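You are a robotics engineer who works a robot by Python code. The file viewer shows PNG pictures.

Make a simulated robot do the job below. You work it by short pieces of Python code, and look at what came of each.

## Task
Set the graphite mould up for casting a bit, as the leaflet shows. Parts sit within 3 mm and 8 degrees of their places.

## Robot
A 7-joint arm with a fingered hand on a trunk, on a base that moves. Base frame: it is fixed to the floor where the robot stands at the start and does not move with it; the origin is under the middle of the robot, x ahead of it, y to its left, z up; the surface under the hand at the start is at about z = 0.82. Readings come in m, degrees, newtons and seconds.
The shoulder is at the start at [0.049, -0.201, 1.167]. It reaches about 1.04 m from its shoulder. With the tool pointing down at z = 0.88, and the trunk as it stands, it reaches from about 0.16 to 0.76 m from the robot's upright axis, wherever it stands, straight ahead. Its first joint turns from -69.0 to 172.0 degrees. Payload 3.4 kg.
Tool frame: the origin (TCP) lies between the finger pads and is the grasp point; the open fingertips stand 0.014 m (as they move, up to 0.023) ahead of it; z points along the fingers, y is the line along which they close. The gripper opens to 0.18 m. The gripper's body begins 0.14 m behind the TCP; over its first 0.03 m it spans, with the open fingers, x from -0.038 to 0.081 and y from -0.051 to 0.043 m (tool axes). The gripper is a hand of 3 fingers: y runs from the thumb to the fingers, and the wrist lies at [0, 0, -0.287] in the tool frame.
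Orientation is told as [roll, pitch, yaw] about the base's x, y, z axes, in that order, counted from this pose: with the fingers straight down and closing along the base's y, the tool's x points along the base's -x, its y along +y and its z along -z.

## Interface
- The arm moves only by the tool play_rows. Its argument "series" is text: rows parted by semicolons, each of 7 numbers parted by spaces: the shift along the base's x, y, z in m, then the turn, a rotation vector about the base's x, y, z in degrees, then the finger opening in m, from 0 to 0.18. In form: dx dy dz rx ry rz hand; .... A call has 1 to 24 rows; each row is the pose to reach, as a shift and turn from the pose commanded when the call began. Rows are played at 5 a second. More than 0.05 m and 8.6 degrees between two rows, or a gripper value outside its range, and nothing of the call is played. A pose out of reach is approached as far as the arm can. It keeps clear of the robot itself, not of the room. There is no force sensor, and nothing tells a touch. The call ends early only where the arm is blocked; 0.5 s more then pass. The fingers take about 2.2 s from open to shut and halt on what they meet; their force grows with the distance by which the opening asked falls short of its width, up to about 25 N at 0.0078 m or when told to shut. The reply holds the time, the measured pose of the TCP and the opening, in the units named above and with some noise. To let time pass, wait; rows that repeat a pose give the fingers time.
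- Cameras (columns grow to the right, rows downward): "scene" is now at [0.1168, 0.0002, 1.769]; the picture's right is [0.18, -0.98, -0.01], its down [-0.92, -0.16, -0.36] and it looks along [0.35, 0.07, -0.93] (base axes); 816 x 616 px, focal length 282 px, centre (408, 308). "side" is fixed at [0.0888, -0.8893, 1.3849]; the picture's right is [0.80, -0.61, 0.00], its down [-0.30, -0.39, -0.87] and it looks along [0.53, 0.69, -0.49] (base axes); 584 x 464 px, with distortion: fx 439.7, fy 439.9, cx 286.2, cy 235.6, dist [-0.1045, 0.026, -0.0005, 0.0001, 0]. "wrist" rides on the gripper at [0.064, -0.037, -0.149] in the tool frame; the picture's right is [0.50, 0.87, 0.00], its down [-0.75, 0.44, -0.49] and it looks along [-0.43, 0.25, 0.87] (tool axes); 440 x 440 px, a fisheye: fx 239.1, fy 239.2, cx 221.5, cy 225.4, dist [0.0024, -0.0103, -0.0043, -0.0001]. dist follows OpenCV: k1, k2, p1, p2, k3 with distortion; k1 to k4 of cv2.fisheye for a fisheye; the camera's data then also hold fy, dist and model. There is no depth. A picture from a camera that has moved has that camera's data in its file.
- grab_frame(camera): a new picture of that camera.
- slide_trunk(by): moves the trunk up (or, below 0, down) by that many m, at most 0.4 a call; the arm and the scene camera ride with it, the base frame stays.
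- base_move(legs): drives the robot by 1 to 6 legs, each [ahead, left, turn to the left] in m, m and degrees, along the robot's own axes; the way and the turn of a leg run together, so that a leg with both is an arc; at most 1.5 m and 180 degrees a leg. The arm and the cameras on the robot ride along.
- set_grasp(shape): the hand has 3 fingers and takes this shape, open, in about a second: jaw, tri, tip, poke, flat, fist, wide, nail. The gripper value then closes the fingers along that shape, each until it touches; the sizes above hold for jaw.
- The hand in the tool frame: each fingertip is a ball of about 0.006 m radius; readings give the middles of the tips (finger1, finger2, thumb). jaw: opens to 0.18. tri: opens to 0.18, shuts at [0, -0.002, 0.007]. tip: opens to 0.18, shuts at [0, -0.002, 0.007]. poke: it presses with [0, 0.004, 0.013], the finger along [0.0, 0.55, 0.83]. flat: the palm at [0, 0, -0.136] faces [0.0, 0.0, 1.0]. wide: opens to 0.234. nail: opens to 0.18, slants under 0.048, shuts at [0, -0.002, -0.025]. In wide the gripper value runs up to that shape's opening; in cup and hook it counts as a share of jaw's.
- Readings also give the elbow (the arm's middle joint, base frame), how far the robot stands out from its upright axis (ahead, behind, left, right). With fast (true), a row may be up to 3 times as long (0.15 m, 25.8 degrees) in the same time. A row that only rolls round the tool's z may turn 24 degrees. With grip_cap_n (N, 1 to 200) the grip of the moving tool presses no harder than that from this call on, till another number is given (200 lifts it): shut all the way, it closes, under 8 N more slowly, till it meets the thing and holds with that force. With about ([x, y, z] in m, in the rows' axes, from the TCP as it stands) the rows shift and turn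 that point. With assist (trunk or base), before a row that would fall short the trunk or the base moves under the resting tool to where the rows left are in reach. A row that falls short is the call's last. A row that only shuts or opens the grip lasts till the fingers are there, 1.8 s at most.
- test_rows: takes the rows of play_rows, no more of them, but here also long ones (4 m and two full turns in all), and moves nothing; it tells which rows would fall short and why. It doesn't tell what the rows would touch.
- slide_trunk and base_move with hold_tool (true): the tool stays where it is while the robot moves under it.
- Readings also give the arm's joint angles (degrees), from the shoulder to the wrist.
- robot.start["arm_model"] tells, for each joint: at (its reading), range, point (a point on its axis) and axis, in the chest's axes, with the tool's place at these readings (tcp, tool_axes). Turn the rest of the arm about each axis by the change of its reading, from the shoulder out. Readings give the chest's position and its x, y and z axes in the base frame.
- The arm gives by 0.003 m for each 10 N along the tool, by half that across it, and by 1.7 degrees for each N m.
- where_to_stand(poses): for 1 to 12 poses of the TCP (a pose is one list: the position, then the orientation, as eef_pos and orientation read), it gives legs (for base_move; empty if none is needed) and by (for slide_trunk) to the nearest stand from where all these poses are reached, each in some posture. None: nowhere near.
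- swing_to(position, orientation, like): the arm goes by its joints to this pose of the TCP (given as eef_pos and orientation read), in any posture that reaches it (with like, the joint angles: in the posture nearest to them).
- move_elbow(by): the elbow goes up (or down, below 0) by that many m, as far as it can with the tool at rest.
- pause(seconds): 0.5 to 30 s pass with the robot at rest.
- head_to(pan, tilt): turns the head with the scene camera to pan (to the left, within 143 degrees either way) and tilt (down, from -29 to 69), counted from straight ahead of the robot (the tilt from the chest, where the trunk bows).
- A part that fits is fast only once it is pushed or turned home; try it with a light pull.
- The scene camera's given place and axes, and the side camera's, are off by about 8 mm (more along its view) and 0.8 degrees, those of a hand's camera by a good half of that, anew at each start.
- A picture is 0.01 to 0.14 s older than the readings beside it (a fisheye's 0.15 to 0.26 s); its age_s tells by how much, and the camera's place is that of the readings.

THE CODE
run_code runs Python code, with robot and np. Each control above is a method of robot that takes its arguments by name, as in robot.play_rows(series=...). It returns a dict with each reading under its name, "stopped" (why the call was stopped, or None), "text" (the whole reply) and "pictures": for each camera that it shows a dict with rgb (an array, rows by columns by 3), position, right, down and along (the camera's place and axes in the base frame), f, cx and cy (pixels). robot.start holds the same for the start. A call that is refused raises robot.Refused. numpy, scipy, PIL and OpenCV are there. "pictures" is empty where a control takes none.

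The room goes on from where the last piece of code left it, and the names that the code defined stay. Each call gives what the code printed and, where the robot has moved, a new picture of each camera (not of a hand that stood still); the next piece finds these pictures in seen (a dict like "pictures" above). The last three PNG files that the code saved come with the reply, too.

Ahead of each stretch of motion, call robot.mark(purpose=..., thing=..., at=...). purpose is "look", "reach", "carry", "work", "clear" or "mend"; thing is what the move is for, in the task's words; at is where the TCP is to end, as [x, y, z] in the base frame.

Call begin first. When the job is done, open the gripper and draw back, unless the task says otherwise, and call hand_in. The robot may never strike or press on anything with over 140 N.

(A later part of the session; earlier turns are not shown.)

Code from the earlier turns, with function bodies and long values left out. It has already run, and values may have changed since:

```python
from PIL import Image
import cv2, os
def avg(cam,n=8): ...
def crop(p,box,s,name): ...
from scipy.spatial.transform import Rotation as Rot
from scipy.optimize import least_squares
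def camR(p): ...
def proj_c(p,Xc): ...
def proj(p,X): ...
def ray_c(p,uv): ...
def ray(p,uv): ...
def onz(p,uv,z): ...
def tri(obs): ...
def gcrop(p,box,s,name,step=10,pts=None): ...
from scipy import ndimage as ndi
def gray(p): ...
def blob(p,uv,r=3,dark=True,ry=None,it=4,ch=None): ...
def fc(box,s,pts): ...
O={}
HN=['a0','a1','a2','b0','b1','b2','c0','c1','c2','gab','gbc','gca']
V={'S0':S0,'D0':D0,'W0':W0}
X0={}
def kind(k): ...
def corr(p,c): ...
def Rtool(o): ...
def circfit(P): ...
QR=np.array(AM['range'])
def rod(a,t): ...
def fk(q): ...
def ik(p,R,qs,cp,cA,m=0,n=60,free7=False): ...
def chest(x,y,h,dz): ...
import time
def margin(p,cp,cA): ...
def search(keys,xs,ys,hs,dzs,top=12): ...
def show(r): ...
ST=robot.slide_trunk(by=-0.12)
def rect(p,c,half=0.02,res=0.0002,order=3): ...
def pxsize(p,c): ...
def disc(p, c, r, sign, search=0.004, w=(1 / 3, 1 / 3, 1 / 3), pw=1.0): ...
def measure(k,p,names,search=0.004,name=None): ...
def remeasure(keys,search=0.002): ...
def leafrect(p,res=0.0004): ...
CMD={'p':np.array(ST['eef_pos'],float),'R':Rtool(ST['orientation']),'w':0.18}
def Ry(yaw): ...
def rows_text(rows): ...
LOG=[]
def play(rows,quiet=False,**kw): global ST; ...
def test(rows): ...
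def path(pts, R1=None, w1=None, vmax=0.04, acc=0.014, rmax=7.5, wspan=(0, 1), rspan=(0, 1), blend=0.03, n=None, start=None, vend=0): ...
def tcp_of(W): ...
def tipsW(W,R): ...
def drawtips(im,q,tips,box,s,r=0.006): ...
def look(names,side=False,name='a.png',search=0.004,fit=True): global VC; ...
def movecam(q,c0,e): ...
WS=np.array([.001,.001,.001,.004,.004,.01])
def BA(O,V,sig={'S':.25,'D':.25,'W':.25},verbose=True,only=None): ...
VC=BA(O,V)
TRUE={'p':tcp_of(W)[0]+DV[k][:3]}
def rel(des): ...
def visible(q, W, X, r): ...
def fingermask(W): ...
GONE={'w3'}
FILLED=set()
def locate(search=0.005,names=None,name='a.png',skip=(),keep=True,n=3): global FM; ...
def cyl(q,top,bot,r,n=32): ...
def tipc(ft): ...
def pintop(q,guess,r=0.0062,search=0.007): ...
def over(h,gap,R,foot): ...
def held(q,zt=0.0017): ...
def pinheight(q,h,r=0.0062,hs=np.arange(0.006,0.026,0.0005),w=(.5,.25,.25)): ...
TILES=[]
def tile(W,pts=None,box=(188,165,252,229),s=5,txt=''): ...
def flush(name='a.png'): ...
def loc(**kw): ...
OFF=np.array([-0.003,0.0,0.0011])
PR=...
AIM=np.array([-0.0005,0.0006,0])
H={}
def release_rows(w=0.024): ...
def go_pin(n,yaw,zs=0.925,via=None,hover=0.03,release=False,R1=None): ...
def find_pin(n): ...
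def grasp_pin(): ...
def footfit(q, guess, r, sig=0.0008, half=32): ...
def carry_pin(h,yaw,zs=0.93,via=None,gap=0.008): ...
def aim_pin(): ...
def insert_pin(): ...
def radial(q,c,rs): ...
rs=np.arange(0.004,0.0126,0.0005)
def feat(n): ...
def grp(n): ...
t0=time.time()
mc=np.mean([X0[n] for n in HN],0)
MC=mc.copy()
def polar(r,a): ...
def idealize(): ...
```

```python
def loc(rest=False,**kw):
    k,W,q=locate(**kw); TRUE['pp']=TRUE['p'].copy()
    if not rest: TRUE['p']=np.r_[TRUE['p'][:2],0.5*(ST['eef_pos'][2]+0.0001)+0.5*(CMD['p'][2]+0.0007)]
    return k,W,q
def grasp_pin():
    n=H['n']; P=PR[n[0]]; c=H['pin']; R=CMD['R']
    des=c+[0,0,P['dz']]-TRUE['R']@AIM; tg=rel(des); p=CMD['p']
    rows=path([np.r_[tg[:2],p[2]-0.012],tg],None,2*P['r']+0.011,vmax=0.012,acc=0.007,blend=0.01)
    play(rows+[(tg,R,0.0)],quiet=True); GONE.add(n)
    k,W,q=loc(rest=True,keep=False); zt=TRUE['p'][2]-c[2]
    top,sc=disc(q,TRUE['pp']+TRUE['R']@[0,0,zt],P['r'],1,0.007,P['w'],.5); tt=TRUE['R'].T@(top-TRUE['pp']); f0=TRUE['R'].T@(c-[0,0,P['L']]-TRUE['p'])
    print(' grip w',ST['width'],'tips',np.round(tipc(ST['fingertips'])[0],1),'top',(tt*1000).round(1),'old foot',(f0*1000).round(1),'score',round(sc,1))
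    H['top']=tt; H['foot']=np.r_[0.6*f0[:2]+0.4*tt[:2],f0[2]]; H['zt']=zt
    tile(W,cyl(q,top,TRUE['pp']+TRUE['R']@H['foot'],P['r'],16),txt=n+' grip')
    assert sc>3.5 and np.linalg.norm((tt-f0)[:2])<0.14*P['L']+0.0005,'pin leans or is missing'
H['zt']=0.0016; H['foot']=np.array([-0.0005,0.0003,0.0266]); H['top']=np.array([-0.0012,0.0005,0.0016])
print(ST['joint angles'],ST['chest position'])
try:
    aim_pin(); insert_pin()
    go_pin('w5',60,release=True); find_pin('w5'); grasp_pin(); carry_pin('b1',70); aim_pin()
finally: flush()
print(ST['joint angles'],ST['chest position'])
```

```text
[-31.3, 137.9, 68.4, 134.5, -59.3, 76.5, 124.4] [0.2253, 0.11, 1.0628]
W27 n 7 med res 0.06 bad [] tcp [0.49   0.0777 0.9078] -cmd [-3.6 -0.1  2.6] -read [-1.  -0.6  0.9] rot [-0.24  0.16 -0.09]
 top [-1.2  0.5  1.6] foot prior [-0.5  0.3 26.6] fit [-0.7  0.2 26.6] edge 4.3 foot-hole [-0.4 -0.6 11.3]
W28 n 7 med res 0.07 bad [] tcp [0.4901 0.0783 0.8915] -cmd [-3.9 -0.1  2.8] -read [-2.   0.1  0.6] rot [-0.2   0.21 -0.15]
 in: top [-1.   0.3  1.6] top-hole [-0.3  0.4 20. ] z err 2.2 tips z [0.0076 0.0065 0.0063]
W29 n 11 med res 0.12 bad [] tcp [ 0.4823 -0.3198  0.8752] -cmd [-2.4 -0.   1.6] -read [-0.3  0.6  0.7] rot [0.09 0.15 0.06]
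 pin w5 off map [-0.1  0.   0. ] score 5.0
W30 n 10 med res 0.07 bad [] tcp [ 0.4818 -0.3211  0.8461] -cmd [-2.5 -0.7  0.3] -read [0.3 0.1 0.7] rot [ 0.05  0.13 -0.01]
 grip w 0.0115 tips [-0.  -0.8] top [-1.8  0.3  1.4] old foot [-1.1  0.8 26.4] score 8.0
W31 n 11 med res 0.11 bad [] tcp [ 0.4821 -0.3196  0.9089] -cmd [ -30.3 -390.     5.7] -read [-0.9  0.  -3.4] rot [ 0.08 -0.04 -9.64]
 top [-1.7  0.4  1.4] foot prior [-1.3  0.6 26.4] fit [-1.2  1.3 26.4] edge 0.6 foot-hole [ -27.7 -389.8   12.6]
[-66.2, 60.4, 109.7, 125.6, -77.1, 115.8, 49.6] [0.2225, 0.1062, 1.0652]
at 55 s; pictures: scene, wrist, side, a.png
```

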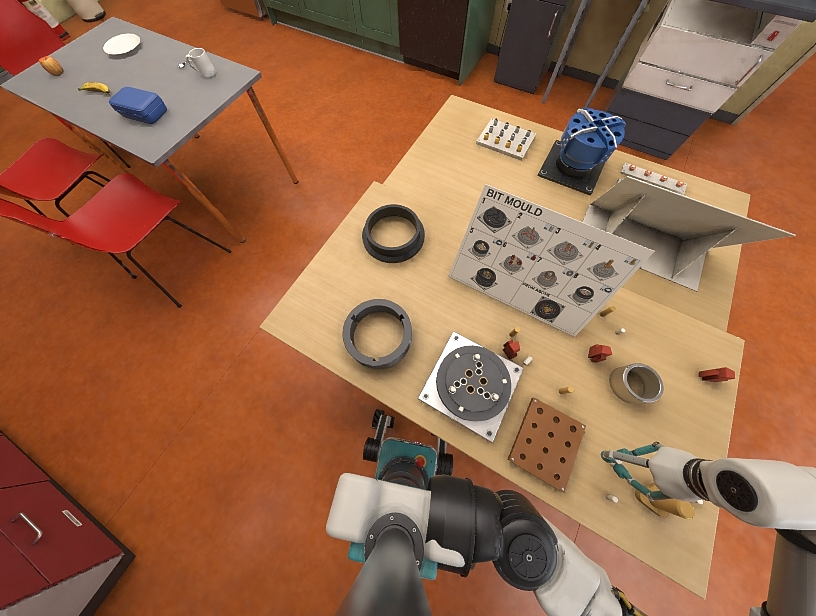

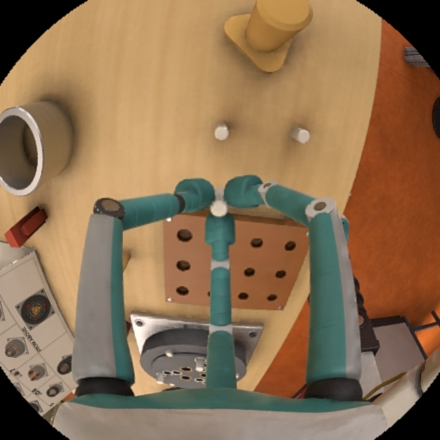

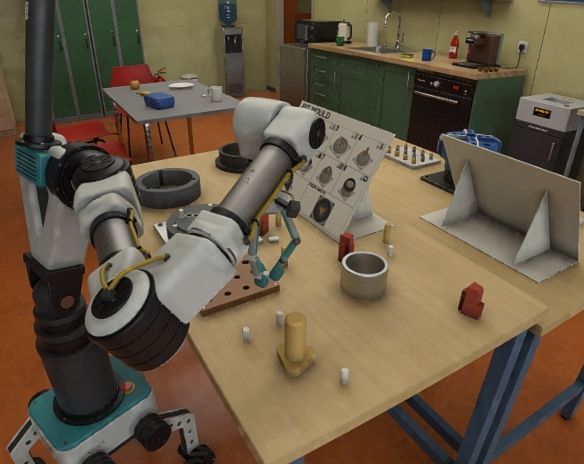

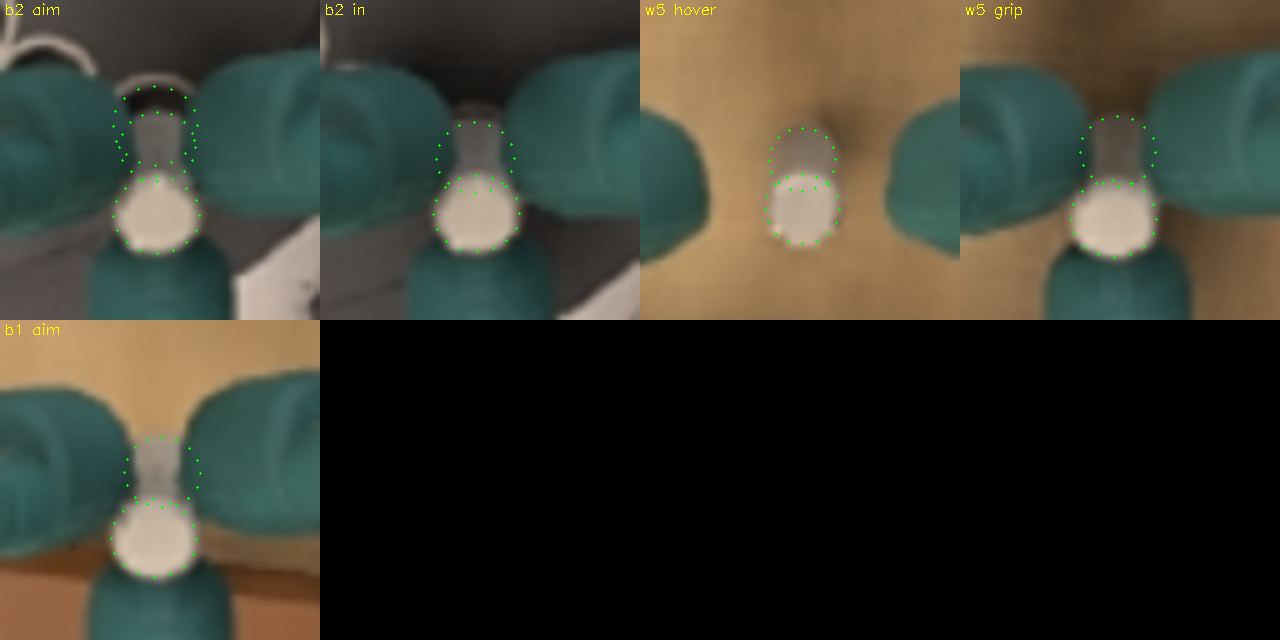

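```python
print(ST['text'])
for c_,s_ in LOG[-12:]: print(s_['eef_pos'],s_['joint angles'],s_['elbow'],s_['chest position'][2])
```

```text
t: 54.6
eef_pos: [0.483, -0.3196, 0.9123]
orientation: [-0.1, -0.1, 60.4]
width: 0.0111
shape: jaw
fingertips: [[0.0087, 0.005, 0.0065], [-0.0089, 0.0047, 0.0069], [0.0, -0.0113, 0.0065]]
joint angles: [-66.2, 60.4, 109.7, 125.6, -77.1, 115.8, 49.6]
elbow: [0.193, -0.4564, 1.0419]
out of reach, approached as far as the arm can: row 4 (row 4: joint 1, 6 at its end (1 is at the shoulder); short by 0.008 m and 0.0 degrees)
joints allow a turn about the tool's z of: [120.0, -220.0]
trunk travel left (down, up): [-0.17, 0.373]
robot x, y, heading: [0.1477, 0.0962, 12.1]
stands out: [0.294, 0.288, 0.255, 0.629]
chest position: [0.2225, 0.1062, 1.0652]
chest axes: [[0.9495, 0.2035, -0.239], [-0.2081, 0.9781, 0.006], [0.235, 0.044, 0.971]]
head pan, tilt: [10.2, 68.8]
[0.5184, -0.0313, 0.9205] [14.7, 132.4, 19.0, 137.8, -48.7, 69.7, 89.9] [0.3762, -0.3431, 1.3111] 1.0504
[0.6079, -0.1714, 0.8737] [28.7, 111.1, -5.9, 124.4, -68.8, 85.0, 72.0] [0.3643, -0.4293, 1.1845] 1.0493
[0.6054, -0.1708, 0.8463] [28.7, 109.4, -9.1, 126.0, -72.2, 82.8, 73.2] [0.3656, -0.4343, 1.1736] 1.0493
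[0.5969, 0.0449, 0.9044] [-12.1, 138.5, 39.7, 123.6, -53.2, 69.7, 96.9] [0.4931, -0.2775, 1.3003] 1.048
[0.5983, 0.0469, 0.8884] [-16.6, 137.0, 42.9, 123.8, -56.7, 70.4, 99.6] [0.5111, -0.2823, 1.2807] 1.0496
[0.6443, -0.274, 0.8735] [-12.7, 82.7, 48.7, 110.9, -88.8, 112.9, 58.6] [0.3703, -0.4545, 1.0247] 1.0632
[0.6437, -0.2742, 0.8479] [-13.7, 80.5, 46.9, 112.0, -91.3, 110.9, 58.0] [0.3637, -0.455, 1.0152] 1.0632
[0.491, 0.0783, 0.9069] [-31.3, 137.9, 68.4, 134.5, -59.3, 76.5, 124.4] [0.5498, -0.2628, 1.2641] 1.0628
[0.4921, 0.0782, 0.8909] [-34.2, 138.3, 67.7, 135.3, -62.5, 75.0, 125.8] [0.5587, -0.2584, 1.2586] 1.0656
[0.4826, -0.3204, 0.8745] [-60.5, 58.1, 100.5, 127.8, -82.0, 113.8, 48.8] [0.183, -0.4528, 1.0194] 1.0631
[0.4815, -0.3212, 0.8454] [-60.4, 55.9, 95.9, 129.0, -85.2, 110.3, 47.2] [0.172, -0.4441, 1.0106] 1.0631
[0.483, -0.3196, 0.9123] [-66.2, 60.4, 109.7, 125.6, -77.1, 115.8, 49.6] [0.193, -0.4564, 1.0419] 1.0652
at 55 s; pictures: none, as the robot has not moved
```

```python
def simq(q,pts,R1,cp,cA,wts=np.ones(7),soft=12,push=0.0,step=0.01,log=None):
    q=np.array(q,float); a,B,_,_=fk(q); P=[a]+[cA@(np.array(p)-cp)+MOFF for p in pts]; Rc1=cA@R1; rv=Rot.from_matrix(Rc1@B.T).as_rotvec(); B0=B
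    s=np.r_[0,np.cumsum(np.linalg.norm(np.diff(P,axis=0),axis=1))]; n=max(3,int(s[-1]/step)); P=np.array(P); worst=0
    for i in range(1,n+1):
        pc=np.array([np.interp(s[-1]*i/n,s,P[:,j]) for j in range(3)]); Rc=Rot.from_rotvec(rv*i/n).as_matrix()@B0
        for it in range(3):
            a,B,P_,A_=fk(q); e=np.r_[pc-a,0.3*Rot.from_matrix(Rc@B.T).as_rotvec()]; J=np.r_[np.cross(A_,a-P_).T,0.3*A_.T]; w=wts.copy()
            for _ in range(2):
                Jw=J*w; d=np.degrees(w*(Jw.T@np.linalg.solve(Jw@Jw.T+1e-5*np.eye(6),e)))
                mg=np.where(d>0,QR[:,1]-q,q-QR[:,0]); w=wts*np.clip(mg/soft,0.02,1)
            q=np.clip(q+d,QR[:,0],QR[:,1])
        a,B,P_,_=fk(q); worst=max(worst,np.linalg.norm(a-pc))
        if log is not None: log.append((q.copy(),cp+cA.T@P_[3]))
    return q,worst
s_=LOG[-1][1]; MOFF=fk(np.array(s_['joint angles']))[0]-np.array(s_['chest axes'])@(np.array(s_['eef_pos'])-s_['chest position']); print(MOFF)
for (c0_,a),(c1_,b) in zip(LOG[:-1],LOG[1:]):
    if np.linalg.norm(np.array(a['eef_pos'])-b['eef_pos'])>0.1:
        out=[]
        for soft in (1,20):
            q,e=simq(a['joint angles'],[b['eef_pos']],Rtool(b['orientation']),np.array(b['chest position']),np.array(b['chest axes']),soft=soft); out.append(q.round(0))
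        print(np.round(b['joint angles']),*out)
```

```text
[-0.0038  0.0055  0.0042]
[ 15. 122.   5. 127. -61.  74.  77.] [ 16. 122.   4. 127. -61.  74.  76.] [ 16. 122.   4. 127. -61.  74.  76.]
[ 14. 134.  17. 139. -50.  66.  90.] [ 14. 132.  17. 139. -50.  68.  91.] [ 14. 131.  18. 139. -51.  69.  91.]
[ 29. 111.  -6. 124. -69.  85.  72.] [ 30. 113.  -8. 124. -68.  83.  71.] [ 30. 113.  -8. 124. -68.  83.  71.]
[-12. 138.  40. 124. -53.  70.  97.] [ -6. 143.  31. 124. -48.  65.  91.] [ -9. 140.  36. 124. -50.  68.  94.]
[-13.  83.  49. 111. -89. 113.  59.] [ -5.  81.  42. 111. -90. 115.  58.] [-12.  82.  48. 111. -89. 114.  58.]
[-31. 138.  68. 134. -59.  76. 124.] [-21. 140.  57. 135. -55.  70. 119.] [-23. 140.  59. 135. -55.  71. 120.]
[-60.  58. 100. 128. -82. 114.  49.] [-59.  58. 100. 127. -82. 115.  49.] [-62.  58. 102. 127. -81. 113.  48.]
at 55 s; pictures: none, as the robot has not moved
```

```python
def chest2(x,y,h,z):
    # chest place and axes for a stand; from the two trunk heights seen
    f=(1.1684-z)/(1.1684-1.0491); off=0.0338+f*(0.0860-0.0338); pitch=5.6+f*(15.45-5.6)
    Rz=Rot.from_euler('z',h,degrees=True).as_matrix(); Rm=Rz@Rot.from_euler('y',pitch,degrees=True).as_matrix()@Rot.from_euler('x',0.33,degrees=True).as_matrix()
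    return np.array([x,y,0])+Rz@[off,-0.004,0]+[0,0,z],Rm.T
def elbow_to(q,cp,cA,p,R,zt):
    q,_=ik(np.array(p)+cA.T@MOFF,R,np.array(q,float),cp,cA,2)
    for i in range(400):
        a,B,P_,A_=fk(q); z=(cp+cA.T@P_[3])[2]
        if abs(z-zt)<0.004: break
        J=np.r_[np.cross(A_,a-P_).T,0.3*A_.T]; nv=np.linalg.svd(J)[2][-1]
        z2=(cp+cA.T@fk(q+nv*0.5)[2][3])[2]; q2=q+nv*np.sign((z2-z)*(zt-z))*1.0
        if (q2<QR[:,0]+3).any() and (q2-QR[:,0]).min()<(q-QR[:,0]).min() or (q2>QR[:,1]-3).any() and (QR[:,1]-q2).min()<(QR[:,1]-q).min(): break
        q,_=ik(np.array(p)+cA.T@MOFF,R,q2,cp,cA,0,n=3)
    return q
SEQ=[('b1',70),('w6',60),('a1',70),('w7',60),('c1',70),('w8',40),('b0',46),('w4',60),('a0',46),('g2',60),('gab',60),('core',60),('gbc',60)]
def simseq(q,cp,cA,seq=SEQ,pr=False):
    mm=99;ez=9;we=0
    for n,y in seq:
        lg=[]; z=0.95 if n!='core' else 0.99
        q,e=simq(q,[np.r_[X0[n][:2],z]],Ry(y),cp,cA,soft=25,step=0.025,log=lg); q1,e1=simq(q,[X0[n]+[0,0,0.02 if n in HN else 0]],Ry(y),cp,cA,soft=25,step=0.025,log=lg)
        m=min(min((a-QR[:,0]).min(),(QR[:,1]-a).min()) for a,b in lg); mm=min(mm,m); ez=min(ez,min(b[2] for a,b in lg)); we=max(we,e,e1)
        if pr: print(n,q1.round(0),lg[-1][1].round(2),round(m,1),round(max(e,e1),4))
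    return round(mm,1),round(ez,2),round(we,4)
qn=np.array(ST['joint angles']); pn=np.array(ST['eef_pos'])
t0=time.time()
for st in [(0.1477,0.096,12,1.065),(0.1477,0.096,12,1.12),(0.1477,0.096,22,1.065),(0.1477,0.096,22,1.12),(0.12,0.07,25,1.09),(0.10,0.04,30,1.09),(0.11,0.12,22,1.07),(0.13,0.17,12,1.07),(0.09,0.09,30,1.07)]:
    cp,cA=chest2(*st); out=[]
    for ze in (0.07,0.13,0.19):
        q=elbow_to(qn,cp,cA,pn,Ry(60),st[3]+ze); out.append(simseq(q,cp,cA))
    print(st,[tuple(map(float,o)) for o in out])
print(time.time()-t0)
```

```text
(0.1477, 0.096, 12, 1.065) [(0.0, 1.01, 0.0314), (0.0, 1.01, 0.0314), (0.0, 1.01, 0.0314)]
(0.1477, 0.096, 12, 1.12) [(0.0, 1.04, 0.0347), (0.0, 1.04, 0.0347), (0.0, 1.04, 0.0347)]
(0.1477, 0.096, 22, 1.065) [(0.0, 0.99, 0.0335), (0.0, 0.99, 0.0335), (0.0, 0.99, 0.0335)]
(0.1477, 0.096, 22, 1.12) [(0.0, 1.02, 0.0395), (0.0, 1.02, 0.0395), (0.0, 1.02, 0.0395)]
(0.12, 0.07, 25, 1.09) [(0.0, 1.0, 0.0438), (0.0, 1.0, 0.0438), (0.0, 1.0, 0.0438)]
(0.1, 0.04, 30, 1.09) [(0.0, 1.0, 0.0438), (0.0, 1.0, 0.0438), (0.0, 1.0, 0.0438)]
(0.11, 0.12, 22, 1.07) [(0.0, 1.0, 0.0467), (0.0, 1.0, 0.0467), (0.0, 1.0, 0.0467)]
(0.13, 0.17, 12, 1.07) [(0.0, 1.02, 0.0488), (0.0, 1.02, 0.0488), (0.0, 1.02, 0.0488)]
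(0.09, 0.09, 30, 1.07) [(0.0, 1.0, 0.0764), (0.0, 1.0, 0.0764), (0.0, 1.0, 0.0764)]
10.06907033920288
at 55 s; pictures: none, as the robot has not moved
```

```python
def selfmotion(q,cp,cA,p,R,sgn,n=120,st=3):
    p=np.array(p)+cA.T@MOFF; out=[]; prev=None; q=np.array(q,float)
    for i in range(n):
        q,e=ik(p,R,q,cp,cA,-12,n=6); a,B,P_,A_=fk(q); out.append((q.copy(),cp+cA.T@P_[3],e))
        J=np.r_[np.cross(A_,a-P_).T,0.3*A_.T]; nv=np.linalg.svd(J)[2][-1]
        if prev is None: nv*=sgn*np.sign(nv[0])
        elif nv@prev<0: nv=-nv
        prev=nv; q=q+nv*st
        if (q<QR[:,0]-10).any() or (q>QR[:,1]+10).any(): break
    return out
cpn,cAn=np.array(ST['chest position']),np.array(ST['chest axes'])
for sg in (1,-1):
    o=selfmotion(qn,cpn,cAn,pn,Ry(60),sg)
    for q,el,e in o[::6]: print(sg,q.round(0),el.round(3),round(e,4))
```

```text
1 [-66.  60. 110. 125. -77. 116.  50.] [ 0.194 -0.456  1.043] 0.0
1 [-52.  63. 101. 125. -79. 123.  52.] [ 0.219 -0.457  1.007] 0.0
-1 [-66.  60. 110. 125. -77. 116.  50.] [ 0.194 -0.456  1.043] 0.0
at 55 s; pictures: none, as the robot has not moved
```

```python
for p in ([0.51,0.07,0.93],[0.5,-0.1,0.93],[0.49,-0.22,0.925],[0.48,-0.363,0.875]):
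    q,e=simq(qn,[p],Ry(60),cpn,cAn,soft=25); print(p,round(e,4))
    for sg in (1,-1):
        o=selfmotion(q,cpn,cAn,p,Ry(60),sg)
        for q_,el,e in o[::10]+o[-1:]: print('  ',sg,q_.round(0),el.round(3))
qb=np.array([14,134,17,139,-50,66,90.])
for st in [(0.1477,0.096,12,1.065),(0.1477,0.096,22,1.065),(0.1477,0.096,30,1.065),(0.12,0.07,25,1.09),(0.10,0.04,30,1.09),(0.11,0.12,22,1.07),(0.13,0.17,12,1.07),(0.13,0.2,15,1.07),(0.09,0.09,30,1.07),(0.06,0.06,35,1.05)]:
    cp,cA=chest2(*st); q,e=ik(np.r_[X0['b1'][:2],0.95]+cA.T@MOFF,Ry(70),qb,cp,cA,12); print(st,q.round(0),round(e,4),tuple(map(float,simseq(q,cp,cA))))
```

```text
[0.51, 0.07, 0.93] 0.0029
   1 [-61. 136. 103. 130. -66. 100. 131.] [ 0.612 -0.258  1.147]
   1 [-43. 134.  83. 130. -62.  88. 125.] [ 0.574 -0.276  1.217]
   1 [-26. 136.  64. 131. -56.  77. 117.] [ 0.528 -0.277  1.282]
   1 [-10. 142.  46. 132. -48.  67. 107.] [ 0.472 -0.261  1.344]
   1 [  2. 152.  31. 134. -37.  57.  93.] [ 0.408 -0.224  1.396]
   1 [  6. 156.  25. 135. -31.  53.  87.] [ 0.382 -0.204  1.412]
   -1 [-61. 136. 103. 130. -66. 100. 131.] [ 0.612 -0.258  1.147]
   -1 [-74. 141. 117. 130. -70. 111. 137.] [ 0.635 -0.229  1.086]
[0.5, -0.1, 0.93] 0.0031
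   1 [-66. 100. 112. 138. -64. 109. 106.] [ 0.451 -0.425  1.091]
   1 [-45.  99.  90. 138. -63. 106. 104.] [ 0.437 -0.429  1.11 ]
   1 [-25. 100.  68. 138. -62. 103. 102.] [ 0.424 -0.432  1.127]
   1 [ -5. 101.  47. 138. -62. 100.  99.] [ 0.409 -0.434  1.148]
   1 [ 14. 106.  25. 139. -60.  94.  95.] [ 0.384 -0.432  1.181]
   1 [ 28. 118.   6. 139. -56.  83.  87.] [ 0.337 -0.415  1.245]
   1 [ 33. 135.  -6. 140. -49.  70.  74.] [ 0.28  -0.362  1.325]
   1 [ 33. 152. -15. 142. -38.  58.  58.] [ 0.238 -0.283  1.387]
   1 [ 33. 157. -18. 143. -34.  56.  52.] [ 0.229 -0.257  1.401]
   -1 [-66. 100. 112. 138. -64. 109. 106.] [ 0.451 -0.425  1.091]
   -1 [-76. 102. 123. 138. -64. 111. 107.] [ 0.46  -0.421  1.08 ]
[0.49, -0.22, 0.925] 0.0034
   1 [-66.  75. 112. 134. -68. 114.  75.] [ 0.286 -0.466  1.06 ]
   1 [-44.  76.  93. 134. -69. 120.  78.] [ 0.31  -0.464  1.031]
   1 [-21.  76.  74. 134. -70. 125.  80.] [ 0.332 -0.459  1.006]
   1 [-21.  76.  74. 134. -70. 125.  80.] [ 0.332 -0.459  1.006]
   -1 [-66.  75. 112. 134. -68. 114.  75.] [ 0.286 -0.466  1.06 ]
   -1 [-75.  73. 119. 134. -68. 112.  73.] [ 0.275 -0.466  1.075]
[0.48, -0.363, 0.875] 0.0002
   1 [-66.  54. 103. 122. -83. 112.  39.] [ 0.157 -0.445  1.033]
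   1 [-45.  56.  94. 122. -89. 124.  40.] [ 0.194 -0.444  0.966]
   -1 [-66.  54. 103. 122. -83. 112.  39.] [ 0.157 -0.445  1.033]
   -1 [-75.  53. 107. 122. -81. 106.  38.] [ 0.144 -0.441  1.066]
(0.1477, 0.096, 12, 1.065) [-30. 135.  73. 130. -56.  84. 110.] 0.0001 (0.0, 1.01, 0.0314)
(0.1477, 0.096, 22, 1.065) [-54. 125. 100. 132. -60. 102. 123.] 0.0118 (0.0, 0.99, 0.0335)
(0.1477, 0.096, 30, 1.065) [-44. 115.  90. 132. -57. 103. 121.] 0.0326 (0.0, 0.99, 0.2462)
(0.12, 0.07, 25, 1.09) [-19. 127.  52. 132. -58.  79. 109.] 0.0002 (0.0, 1.0, 0.0438)
(0.1, 0.04, 30, 1.09) [ -3. 135.  29. 131. -51.  69. 101.] 0.0 (0.0, 0.91, 0.1111)
(0.11, 0.12, 22, 1.07) [-16. 120.  54. 132. -58.  87. 104.] 0.0002 (0.0, 1.0, 0.0467)
(0.13, 0.17, 12, 1.07) [-23. 122.  62. 132. -58.  88.  98.] 0.0002 (0.0, 1.02, 0.0488)
(0.13, 0.2, 15, 1.07) [-45. 111.  88. 132. -62. 103. 101.] 0.0101 (0.0, 1.01, 0.0483)
(0.09, 0.09, 30, 1.07) [  5. 122.  29. 132. -55.  81. 100.] 0.0001 (0.0, 0.92, 0.099)
(0.06, 0.06, 35, 1.05) [ 20. 131.  11. 129. -48.  76.  91.] 0.0001 (0.0, 0.99, 0.0736)
at 55 s; pictures: none, as the robot has not moved
```

```python
import re
def cmd_probe():
    # commanded TCP from test_rows' fingertip report (nothing moves)
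    o=[]
    for d in np.arange(0,0.001,0.00025):
        t=robot.test_rows(series='%.5f %.5f %.5f 0 0 0 %.4f'%(d,d,-d,CMD['w']))['text']; m=re.search(r'\[\[.*\]\]',t); o.append(np.mean(eval(m.group(0)),0)-[d,d,-d])
    return np.mean(o,0)-Rtool(ST['orientation'])@np.mean(ST['fingertips'],0)
pc=cmd_probe(); print(pc,ST['eef_pos'])
CMD['p']=pc.copy(); CMD['R']=Ry(60.4)
OFF=np.array([-0.0005,0.0,0.0008])
_play=play
def play(rows,quiet=False,**kw):
    r=_play(rows,quiet=quiet,**kw)
    if 'out of reach' in r['text'] or 'short' in r['text']: print(r['text']); raise RuntimeError('short')
    return r
tg=over('b1',0.008,Ry(70),H['foot'])-OFF-[0,0,0.001]
rows=path([[0.492,-0.2,0.925],np.r_[tg[:2],0.935],tg],Ry(70),None,vmax=0.04,acc=0.010,blend=[0.05,0.022],rspan=(.15,.75)); print(len(rows)); test(rows)
lg=[]; simq(qn,[r[0] for r in rows],Ry(70),cpn,cAn,soft=25,log=lg,step=0.04)
for q_,el in lg: print(q_.round(0),el.round(2))
```

```text
[ 0.4828 -0.3182  0.9118] [0.483, -0.3196, 0.9123]
16
every row is in reach
fingertips at the last pose, as now bent (base frame): [[0.502, 0.064, 0.896], [0.509, 0.081, 0.896], [0.521, 0.067, 0.896]]
[-66.  65. 110. 130. -74. 115.  58.] [ 0.22 -0.46  1.05]
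[-66.  71. 111. 133. -70. 115.  68.] [ 0.27 -0.47  1.06]
[-66.  79. 112. 136. -67. 113.  78.] [ 0.32 -0.46  1.07]
[-66.  88. 112. 138. -65. 112.  88.] [ 0.37 -0.45  1.08]
[-66.  97. 112. 139. -64. 110.  98.] [ 0.43 -0.43  1.09]
[-66. 107. 111. 138. -63. 108. 106.] [ 0.49 -0.4   1.1 ]
[-65. 117. 110. 137. -64. 106. 113.] [ 0.54 -0.36  1.11]
[-64. 126. 108. 134. -65. 104. 118.] [ 0.58 -0.32  1.12]
[-63. 134. 106. 131. -66. 102. 122.] [ 0.61 -0.27  1.14]
[-63. 136. 100. 132. -70.  98. 122.] [ 0.61 -0.26  1.14]
at 55 s; pictures: scene, wrist, side
```

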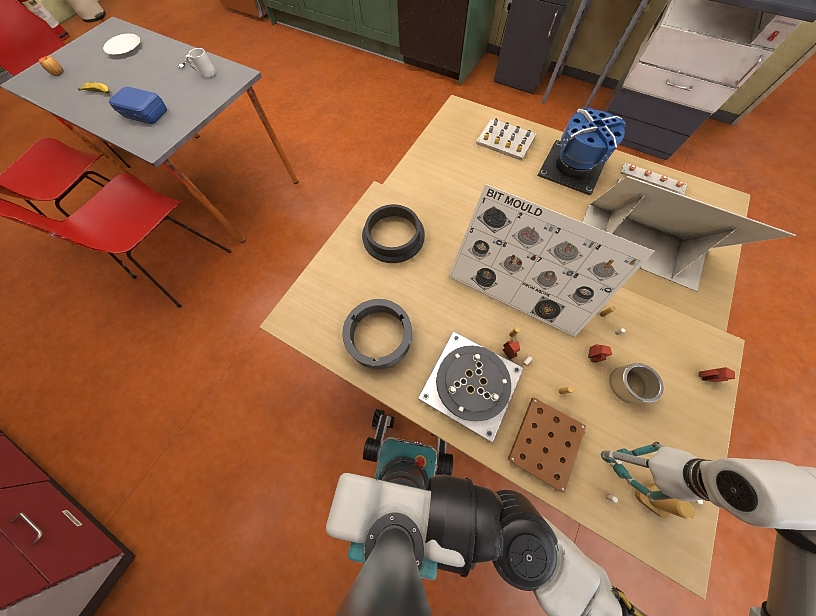

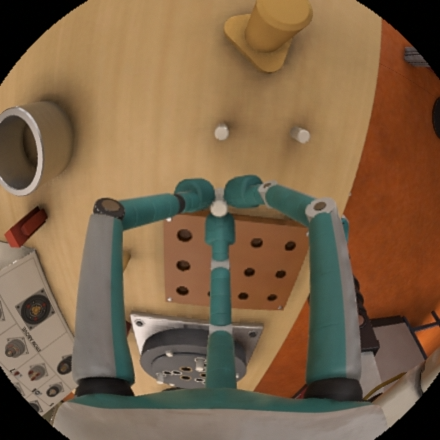

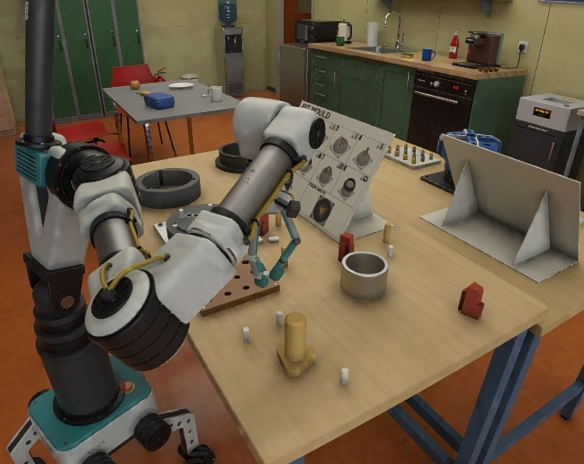

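```python
robot.mark(purpose='carry',thing='white pin',at=over('b1',-0.0065,Ry(70),H['foot']).tolist())
play(rows)
try: aim_pin()
finally: flush()
print(ST['elbow'])
```

```text
t 58.2 pos [0.5097, 0.0693, 0.9022] ori [0.0, 0.0, 69.9] w 0.0111 q [-50.7, 133.9, 83.6, 132.7, -68.1, 87.4, 117.2] base [0.1477, 0.0961, 12.1] stopped None
   err mm [-0.2 -1.2 -0.3] deg [ 0.   0.  -0.1]
W32 n 7 med res 0.1 bad [] tcp [0.5089 0.0694 0.9034] -cmd [-1.  -1.   0.9] -read [-0.8  0.1  1.2] rot [-0.05 -0.01 -0.24]
 top [-2.   1.2  1.4] foot prior [-1.3  0.6 26.4] fit [-1.2  0.3 26.4] edge 5.8 foot-hole [-0.2 -1.3  7.1]
[0.5847, -0.2767, 1.1969]
at 58 s; pictures: scene, wrist, side, a.png
```

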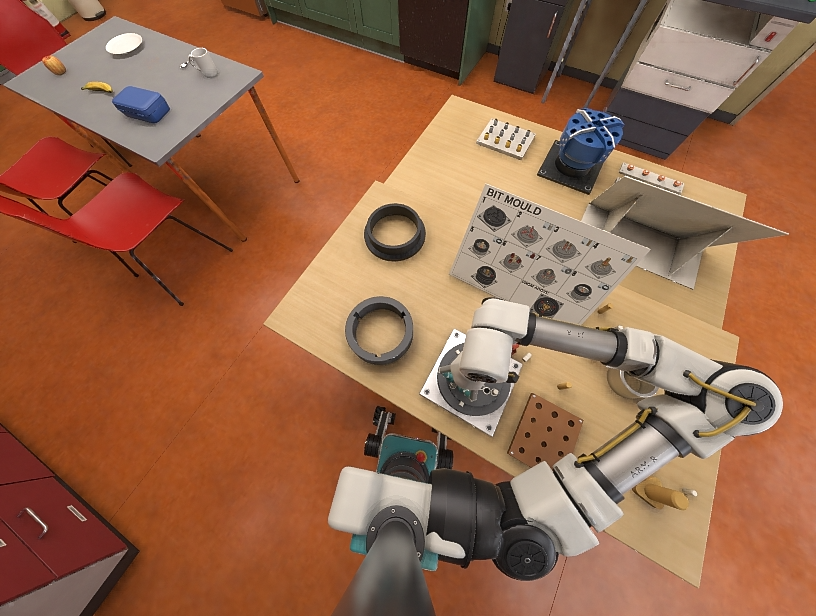

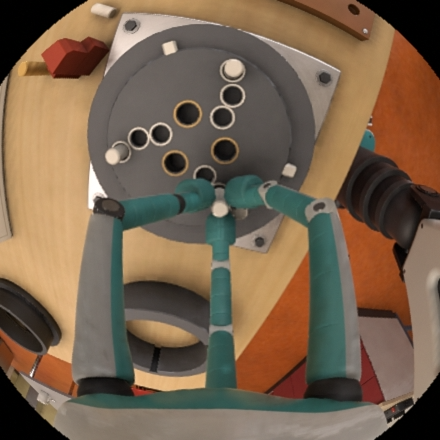

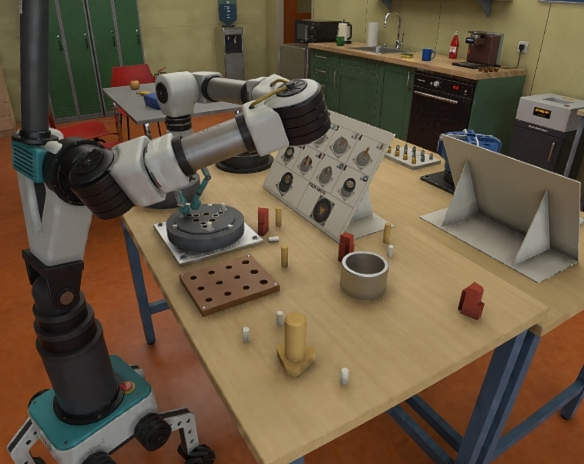

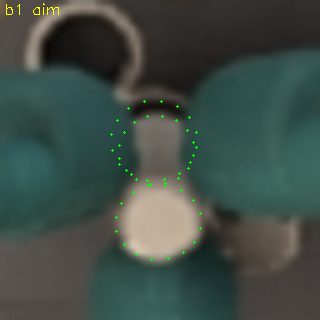

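```python
try: insert_pin()
finally: flush()
cpn,cAn=np.array(ST['chest position']),np.array(ST['chest axes']); qn=np.array(ST['joint angles']); print(cpn)
qs,_=simq(qn,[CMD['p']+[0,0,0.07]],CMD['R'],cpn,cAn,soft=25); print(qs.round(0))
def swingpath(qa,qb,cp,cA,n=8):
    for t in np.linspace(0,1,n+1):
        a,B,P_,_=fk(qa+(qb-qa)*t); print('   ',(cp+cA.T@(a-MOFF)).round(3),'tilt',np.degrees(np.arccos(-(cA.T@B)[2,2])).round(0),'elbow',(cp+cA.T@P_[3]).round(2))
for n,y in (('w6',60),):
    p=np.r_[X0[n][:2],0.93]
    q,e=ik(p+cAn.T@MOFF,Ry(y),np.array([50,120,-40,125,-70,85,40.]),cpn,cAn,5)
    for sg in (1,-1):
        for q_,el,e in selfmotion(q,cpn,cAn,p,Ry(y),sg)[::6]: print(sg,q_.round(0),el.round(2))
    swingpath(qs,q,cpn,cAn)
```

```text
W33 n 7 med res 0.08 bad [] tcp [0.509  0.0711 0.8919] -cmd [-1.2 -0.6  2.3] -read [-1.2 -0.4  1.2] rot [ 0.18 -0.07 -0.19]
 in: top [-1.6  1.1  1.4] top-hole [-0.9  1.1 20.6] z err 1.2 tips z [0.0065 0.0071 0.0067]
[0.2191 0.1094 1.0746]
[-45. 134.  87. 128. -60.  92. 114.]
1 [ 67. 140. -57. 120. -63.  83.  28.] [ 0.12 -0.38  1.25]
1 [ 78. 134. -58. 119. -69.  93.  33.] [ 0.12 -0.41  1.19]
1 [ 91. 128. -61. 119. -74. 103.  36.] [ 0.14 -0.43  1.13]
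1 [104. 124. -66. 119. -78. 112.  39.] [ 0.16 -0.44  1.08]
1 [117. 121. -72. 118. -81. 120.  41.] [ 0.18 -0.45  1.04]
-1 [ 67. 140. -57. 120. -63.  83.  28.] [ 0.12 -0.38  1.25]
-1 [ 57. 147. -58. 120. -56.  74.  21.] [ 0.13 -0.35  1.3 ]
-1 [ 48. 153. -61. 121. -48.  65.  14.] [ 0.15 -0.31  1.35]
    [0.51  0.072 0.96 ] tilt 0.0 elbow [ 0.57 -0.27  1.22]
    [0.541 0.03  0.953] tilt 9.0 elbow [ 0.54 -0.28  1.27]
    [ 0.569 -0.024  0.957] tilt 16.0 elbow [ 0.49 -0.29  1.31]
    [ 0.589 -0.088  0.971] tilt 21.0 elbow [ 0.43 -0.3   1.34]
    [ 0.594 -0.158  0.987] tilt 23.0 elbow [ 0.37 -0.32  1.36]
    [ 0.582 -0.228  0.997] tilt 21.0 elbow [ 0.3  -0.34  1.36]
    [ 0.555 -0.291  0.994] tilt 17.0 elbow [ 0.24 -0.35  1.34]
    [ 0.518 -0.338  0.972] tilt 10.0 elbow [ 0.17 -0.37  1.3 ]
    [ 0.481 -0.364  0.93 ] tilt 0.0 elbow [ 0.12 -0.38  1.25]
at 60 s; pictures: scene, wrist, side, a.png
```

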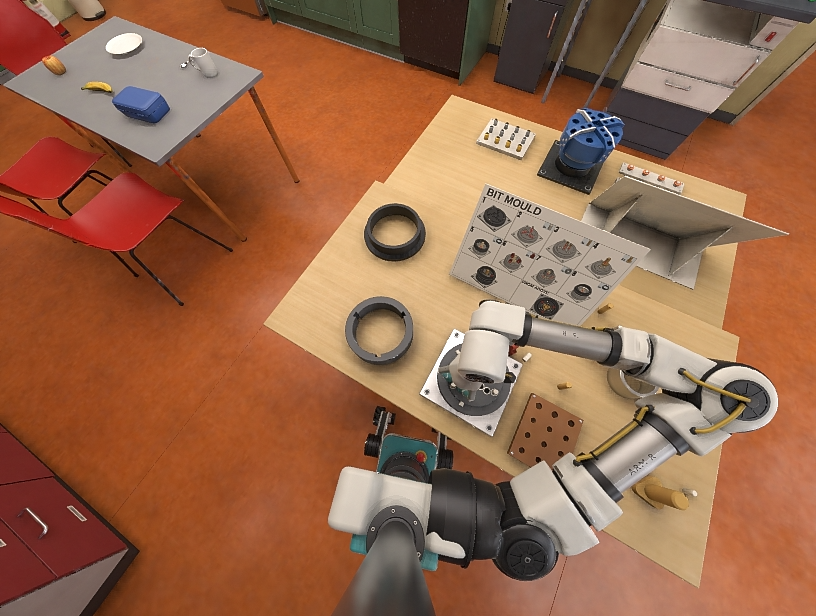

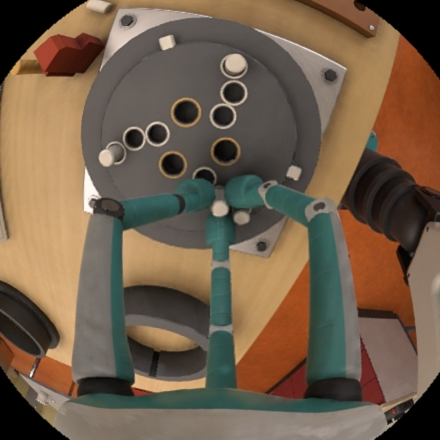

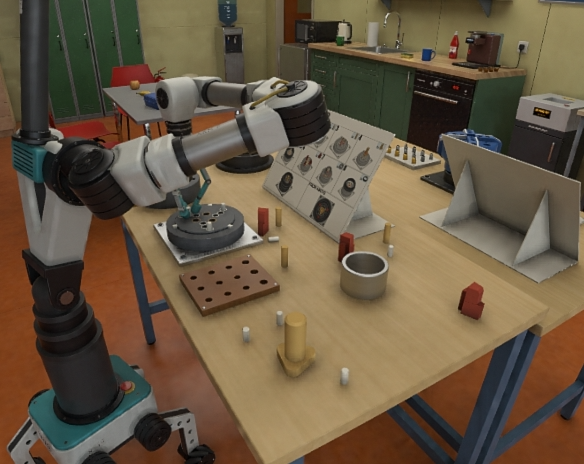

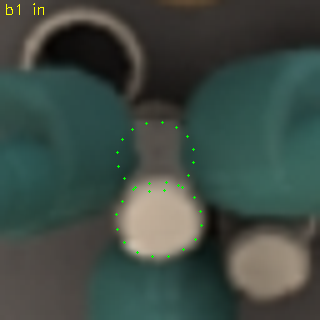

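```python
def release_up(z,w):
    p=CMD['p'].copy(); robot.mark(purpose='clear',thing=H['thing'],at=[p[0],p[1],z]); FILLED.add(H['hole'])
    r=release_rows(H['rel']); play(r+path([np.r_[p[:2],z]],None,w,vmax=0.04,acc=0.012,start=r[-1],wspan=(.3,1)),quiet=True)
def swing(p,yaw,like,ori=None):
    global ST
    ori=ori or [0,0,yaw]
    ST=robot.swing_to(position=[float(x) for x in p],orientation=ori,like=[float(x) for x in like]); show(ST)
    CMD['p']=np.array(p,float); CMD['R']=Rtool(ori); LOG.append((dict(CMD),{k:v for k,v in ST.items() if k!='pictures'}))
    assert not ST['stopped'] and np.linalg.norm(np.array(ST['eef_pos'])-p)<0.006, ST['text']
def to_hover(n,hover=0.03):
    play(path([X0[n]+[0,0,hover]-OFF],None,PR[n[0]]['op'],vmax=0.03,acc=0.011),quiet=True)
try:
    release_up(0.96,0.032)
    robot.mark(purpose='reach',thing='white pin',at=(X0['w6']+[0,0,.002]).tolist())
    swing(np.r_[X0['w6'][:2],0.93],60,q); print(ST['elbow'],cmd_probe())
    to_hover('w6'); find_pin('w6'); grasp_pin()
finally: flush()
cpn,cAn=np.array(ST['chest position']),np.array(ST['chest axes']); qn=np.array(ST['joint angles'])
simseq(qn,cpn,cAn,[('c1',70),('w7',60),('c0',46),('w8',40),('a1',70),('w4',60),('b0',46)],True)
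```

```text
t 67.2 pos [0.4805, -0.3644, 0.9296] ori [-0.2, -0.1, 59.8] w 0.0315 q [69.7, 138.2, -56.8, 120.1, -64.9, 85.8, 30.3] base [0.1477, 0.0962, 12.1] stopped None
[0.122, -0.3975, 1.2314] [ 0.4804 -0.3639  0.9299]
W34 n 9 med res 0.1 bad [] tcp [ 0.4816 -0.3644  0.8776] -cmd [ 0.5 -0.3  3.7] -read [-0.2 -0.1  3.5] rot [-0.08  0.04 -0.15]
 pin w6 off map [0.2 0.2 0. ] score 5.1
W35 n 9 med res 0.06 bad [] tcp [ 0.4807 -0.3644  0.8464] -cmd [ 0.1 -0.3  0.2] -read [-0.3 -0.5  0.7] rot [-0.12  0.07 -0.16]
 grip w 0.0092 tips [0.8 1.2] top [-0.9  2.7  1.7] old foot [-0.7  0.2 26.7] score 8.3
c1 [ -6. 132.  30. 139. -58.  65.  92.] [ 0.44 -0.33  1.32] 5.1 0.0
w7 [-65.  40.  99. 130. -86. 109.  31.] [ 0.07 -0.4   1.02] 0.0 0.0287
c0 [-65. 122.  98. 136. -72.  98. 136.] [ 0.56 -0.34  1.12] 0.0 0.0
w8 [-65.  53.  98.  93. -97. 108.  27.] [ 0.15 -0.44  1.03] 0.0 0.0291
a1 [-66. 126.  95. 125. -76.  98. 104.] [ 0.58 -0.31  1.12] 0.0 0.0033
w4 [-63. 108.  81.  67. -88.  95.  37.] [ 0.49 -0.4   1.1 ] 0.2 0.0
b0 [-59. 132.  90. 132. -72.  92. 140.] [ 0.59 -0.29  1.16] 3.0 0.0
at 71 s; pictures: scene, wrist, side, a.png
```

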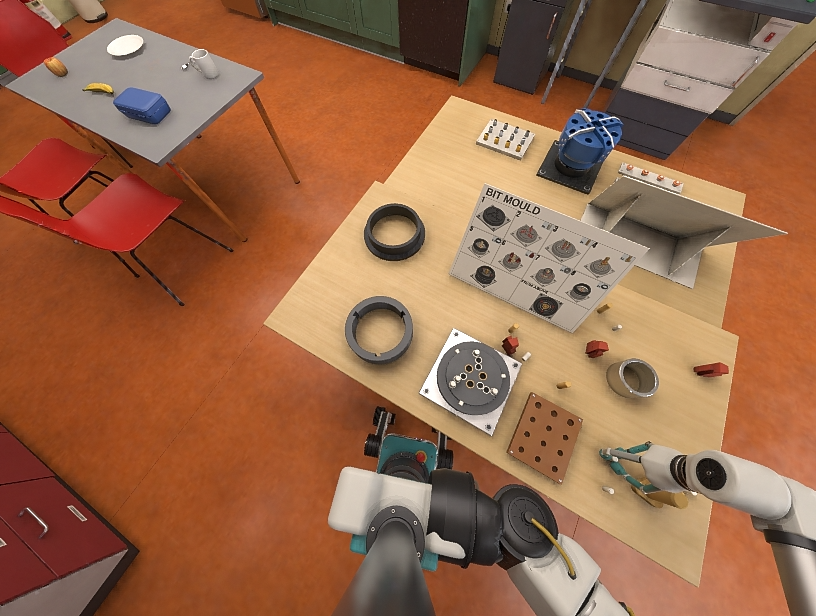

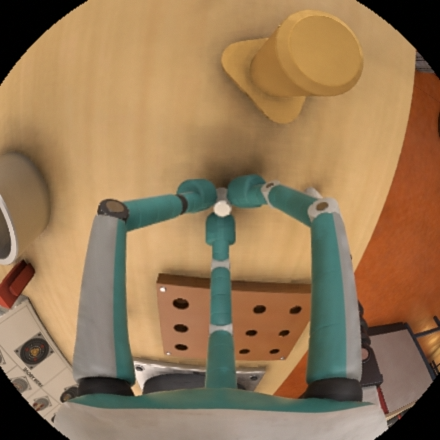

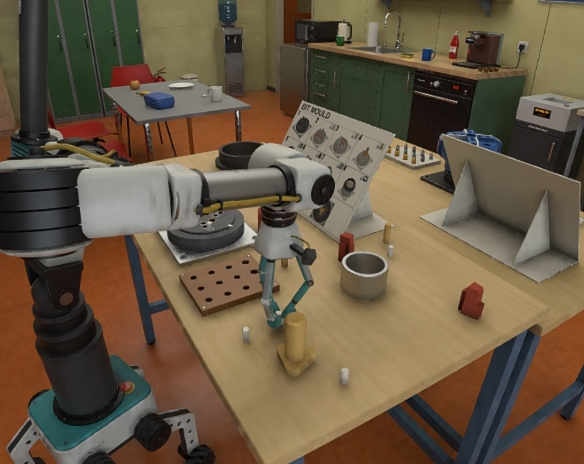

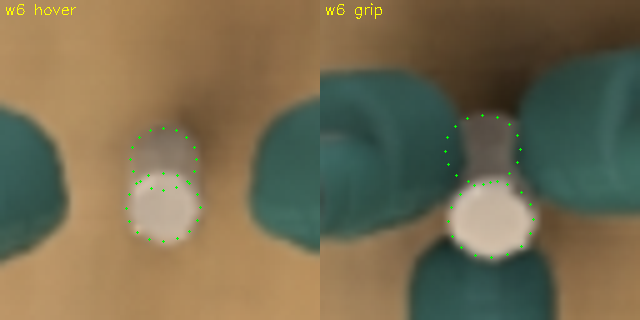

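```python
OFF=np.array([-0.0003,-0.0003,0.0006])
def carry_pin(h,yaw,zs=0.93,via=None,gap=0.008):
    P=PR[H['n'][0]]; R1=Ry(yaw); H['hole']=h; H['rel']=2*P['r']+0.011
    tg=over(h,gap,R1,H['foot'])-OFF; p=CMD['p']
    rows=path([np.r_[p[:2],zs]]+(via or [])+[np.r_[tg[:2],max(zs,tg[2]+0.022)],tg],R1,None,vmax=0.04,acc=0.010,blend=0.022,rspan=(.15,.75))
    t=robot.test_rows(series=rows_text(rows[:24]))['text']; assert t.startswith('every row'),t
    robot.mark(purpose='carry',thing=H['thing'],at=over(h,-P['ins'],R1,H['foot']).tolist())
    play(rows,quiet=True); print(' q',ST['joint angles'],'elbow',ST['elbow'])
def plan_swing(p,yaw,seed,zstart=None,q2=136,pr=True):
    cp,cA=np.array(ST['chest position']),np.array(ST['chest axes']); qs=np.array(ST['joint angles'])
    if zstart: qs,_=simq(qs,[np.r_[CMD['p'][:2],zstart]],CMD['R'],cp,cA,soft=25)
    R=Ry(yaw) if np.ndim(yaw)==0 else yaw
    q,e=ik(p+cA.T@MOFF,R,np.array(seed,float),cp,cA,5); o=selfmotion(q,cp,cA,p,R,1,30)+selfmotion(q,cp,cA,p,R,-1,30)
    q=min(o,key=lambda t:abs(t[0][1]-q2)+10*max(0,8-min((t[0]-QR[:,0]).min(),(QR[:,1]-t[0]).min())))[0]
    if pr: print('like',q.round(0)); swingpath(qs,q,cp,cA,6)
    return q
try:
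    carry_pin('c1',70); aim_pin(); insert_pin()
finally: flush()
qlike=plan_swing(np.r_[X0['w7'][:2],0.93],60,[70,138,-57,120,-65,86,30],0.95)
```

```text
q [-0.2, 133.6, 25.1, 138.7, -54.8, 63.8, 87.3] elbow [0.4191, -0.3259, 1.3359]
W36 n 9 med res 0.09 bad [] tcp [ 0.5124 -0.0109  0.9059] -cmd [-1.  -0.6  1.9] -read [0.7 0.8 0.2] rot [ 0.28  0.29 -0.17]
 top [-1.   2.3  1.8] foot prior [-0.8  1.2 26.7] fit [-0.2  2.4 26.7] edge 3.6 foot-hole [-2.1 -0.4  9.3]
W37 n 7 med res 0.1 bad [] tcp [ 0.5141 -0.0097  0.8906] -cmd [-1.3  0.2  1.8] -read [-1.4  0.7  2.1] rot [ 0.23  0.22 -0.14]
 in: top [-1.1  2.4  1.8] top-hole [ 0.1  1.5 19. ] z err -0.4 tips z [0.0062 0.0063 0.0077]
like [ 98. 140. -63. 125. -73. 107.  31.]
    [ 0.515 -0.01   0.95 ] tilt 0.0 elbow [ 0.4  -0.33  1.34]
    [ 0.542 -0.091  0.975] tilt 9.0 elbow [ 0.33 -0.35  1.35]
    [ 0.544 -0.174  1.001] tilt 14.0 elbow [ 0.26 -0.36  1.34]
    [ 0.521 -0.249  1.015] tilt 16.0 elbow [ 0.19 -0.38  1.3 ]
    [ 0.482 -0.31   1.009] tilt 14.0 elbow [ 0.13 -0.39  1.25]
    [ 0.439 -0.35   0.979] tilt 8.0 elbow [ 0.09 -0.4   1.19]
    [ 0.404 -0.364  0.93 ] tilt 0.0 elbow [ 0.06 -0.4   1.11]
at 76 s; pictures: scene, wrist, side, a.png
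```

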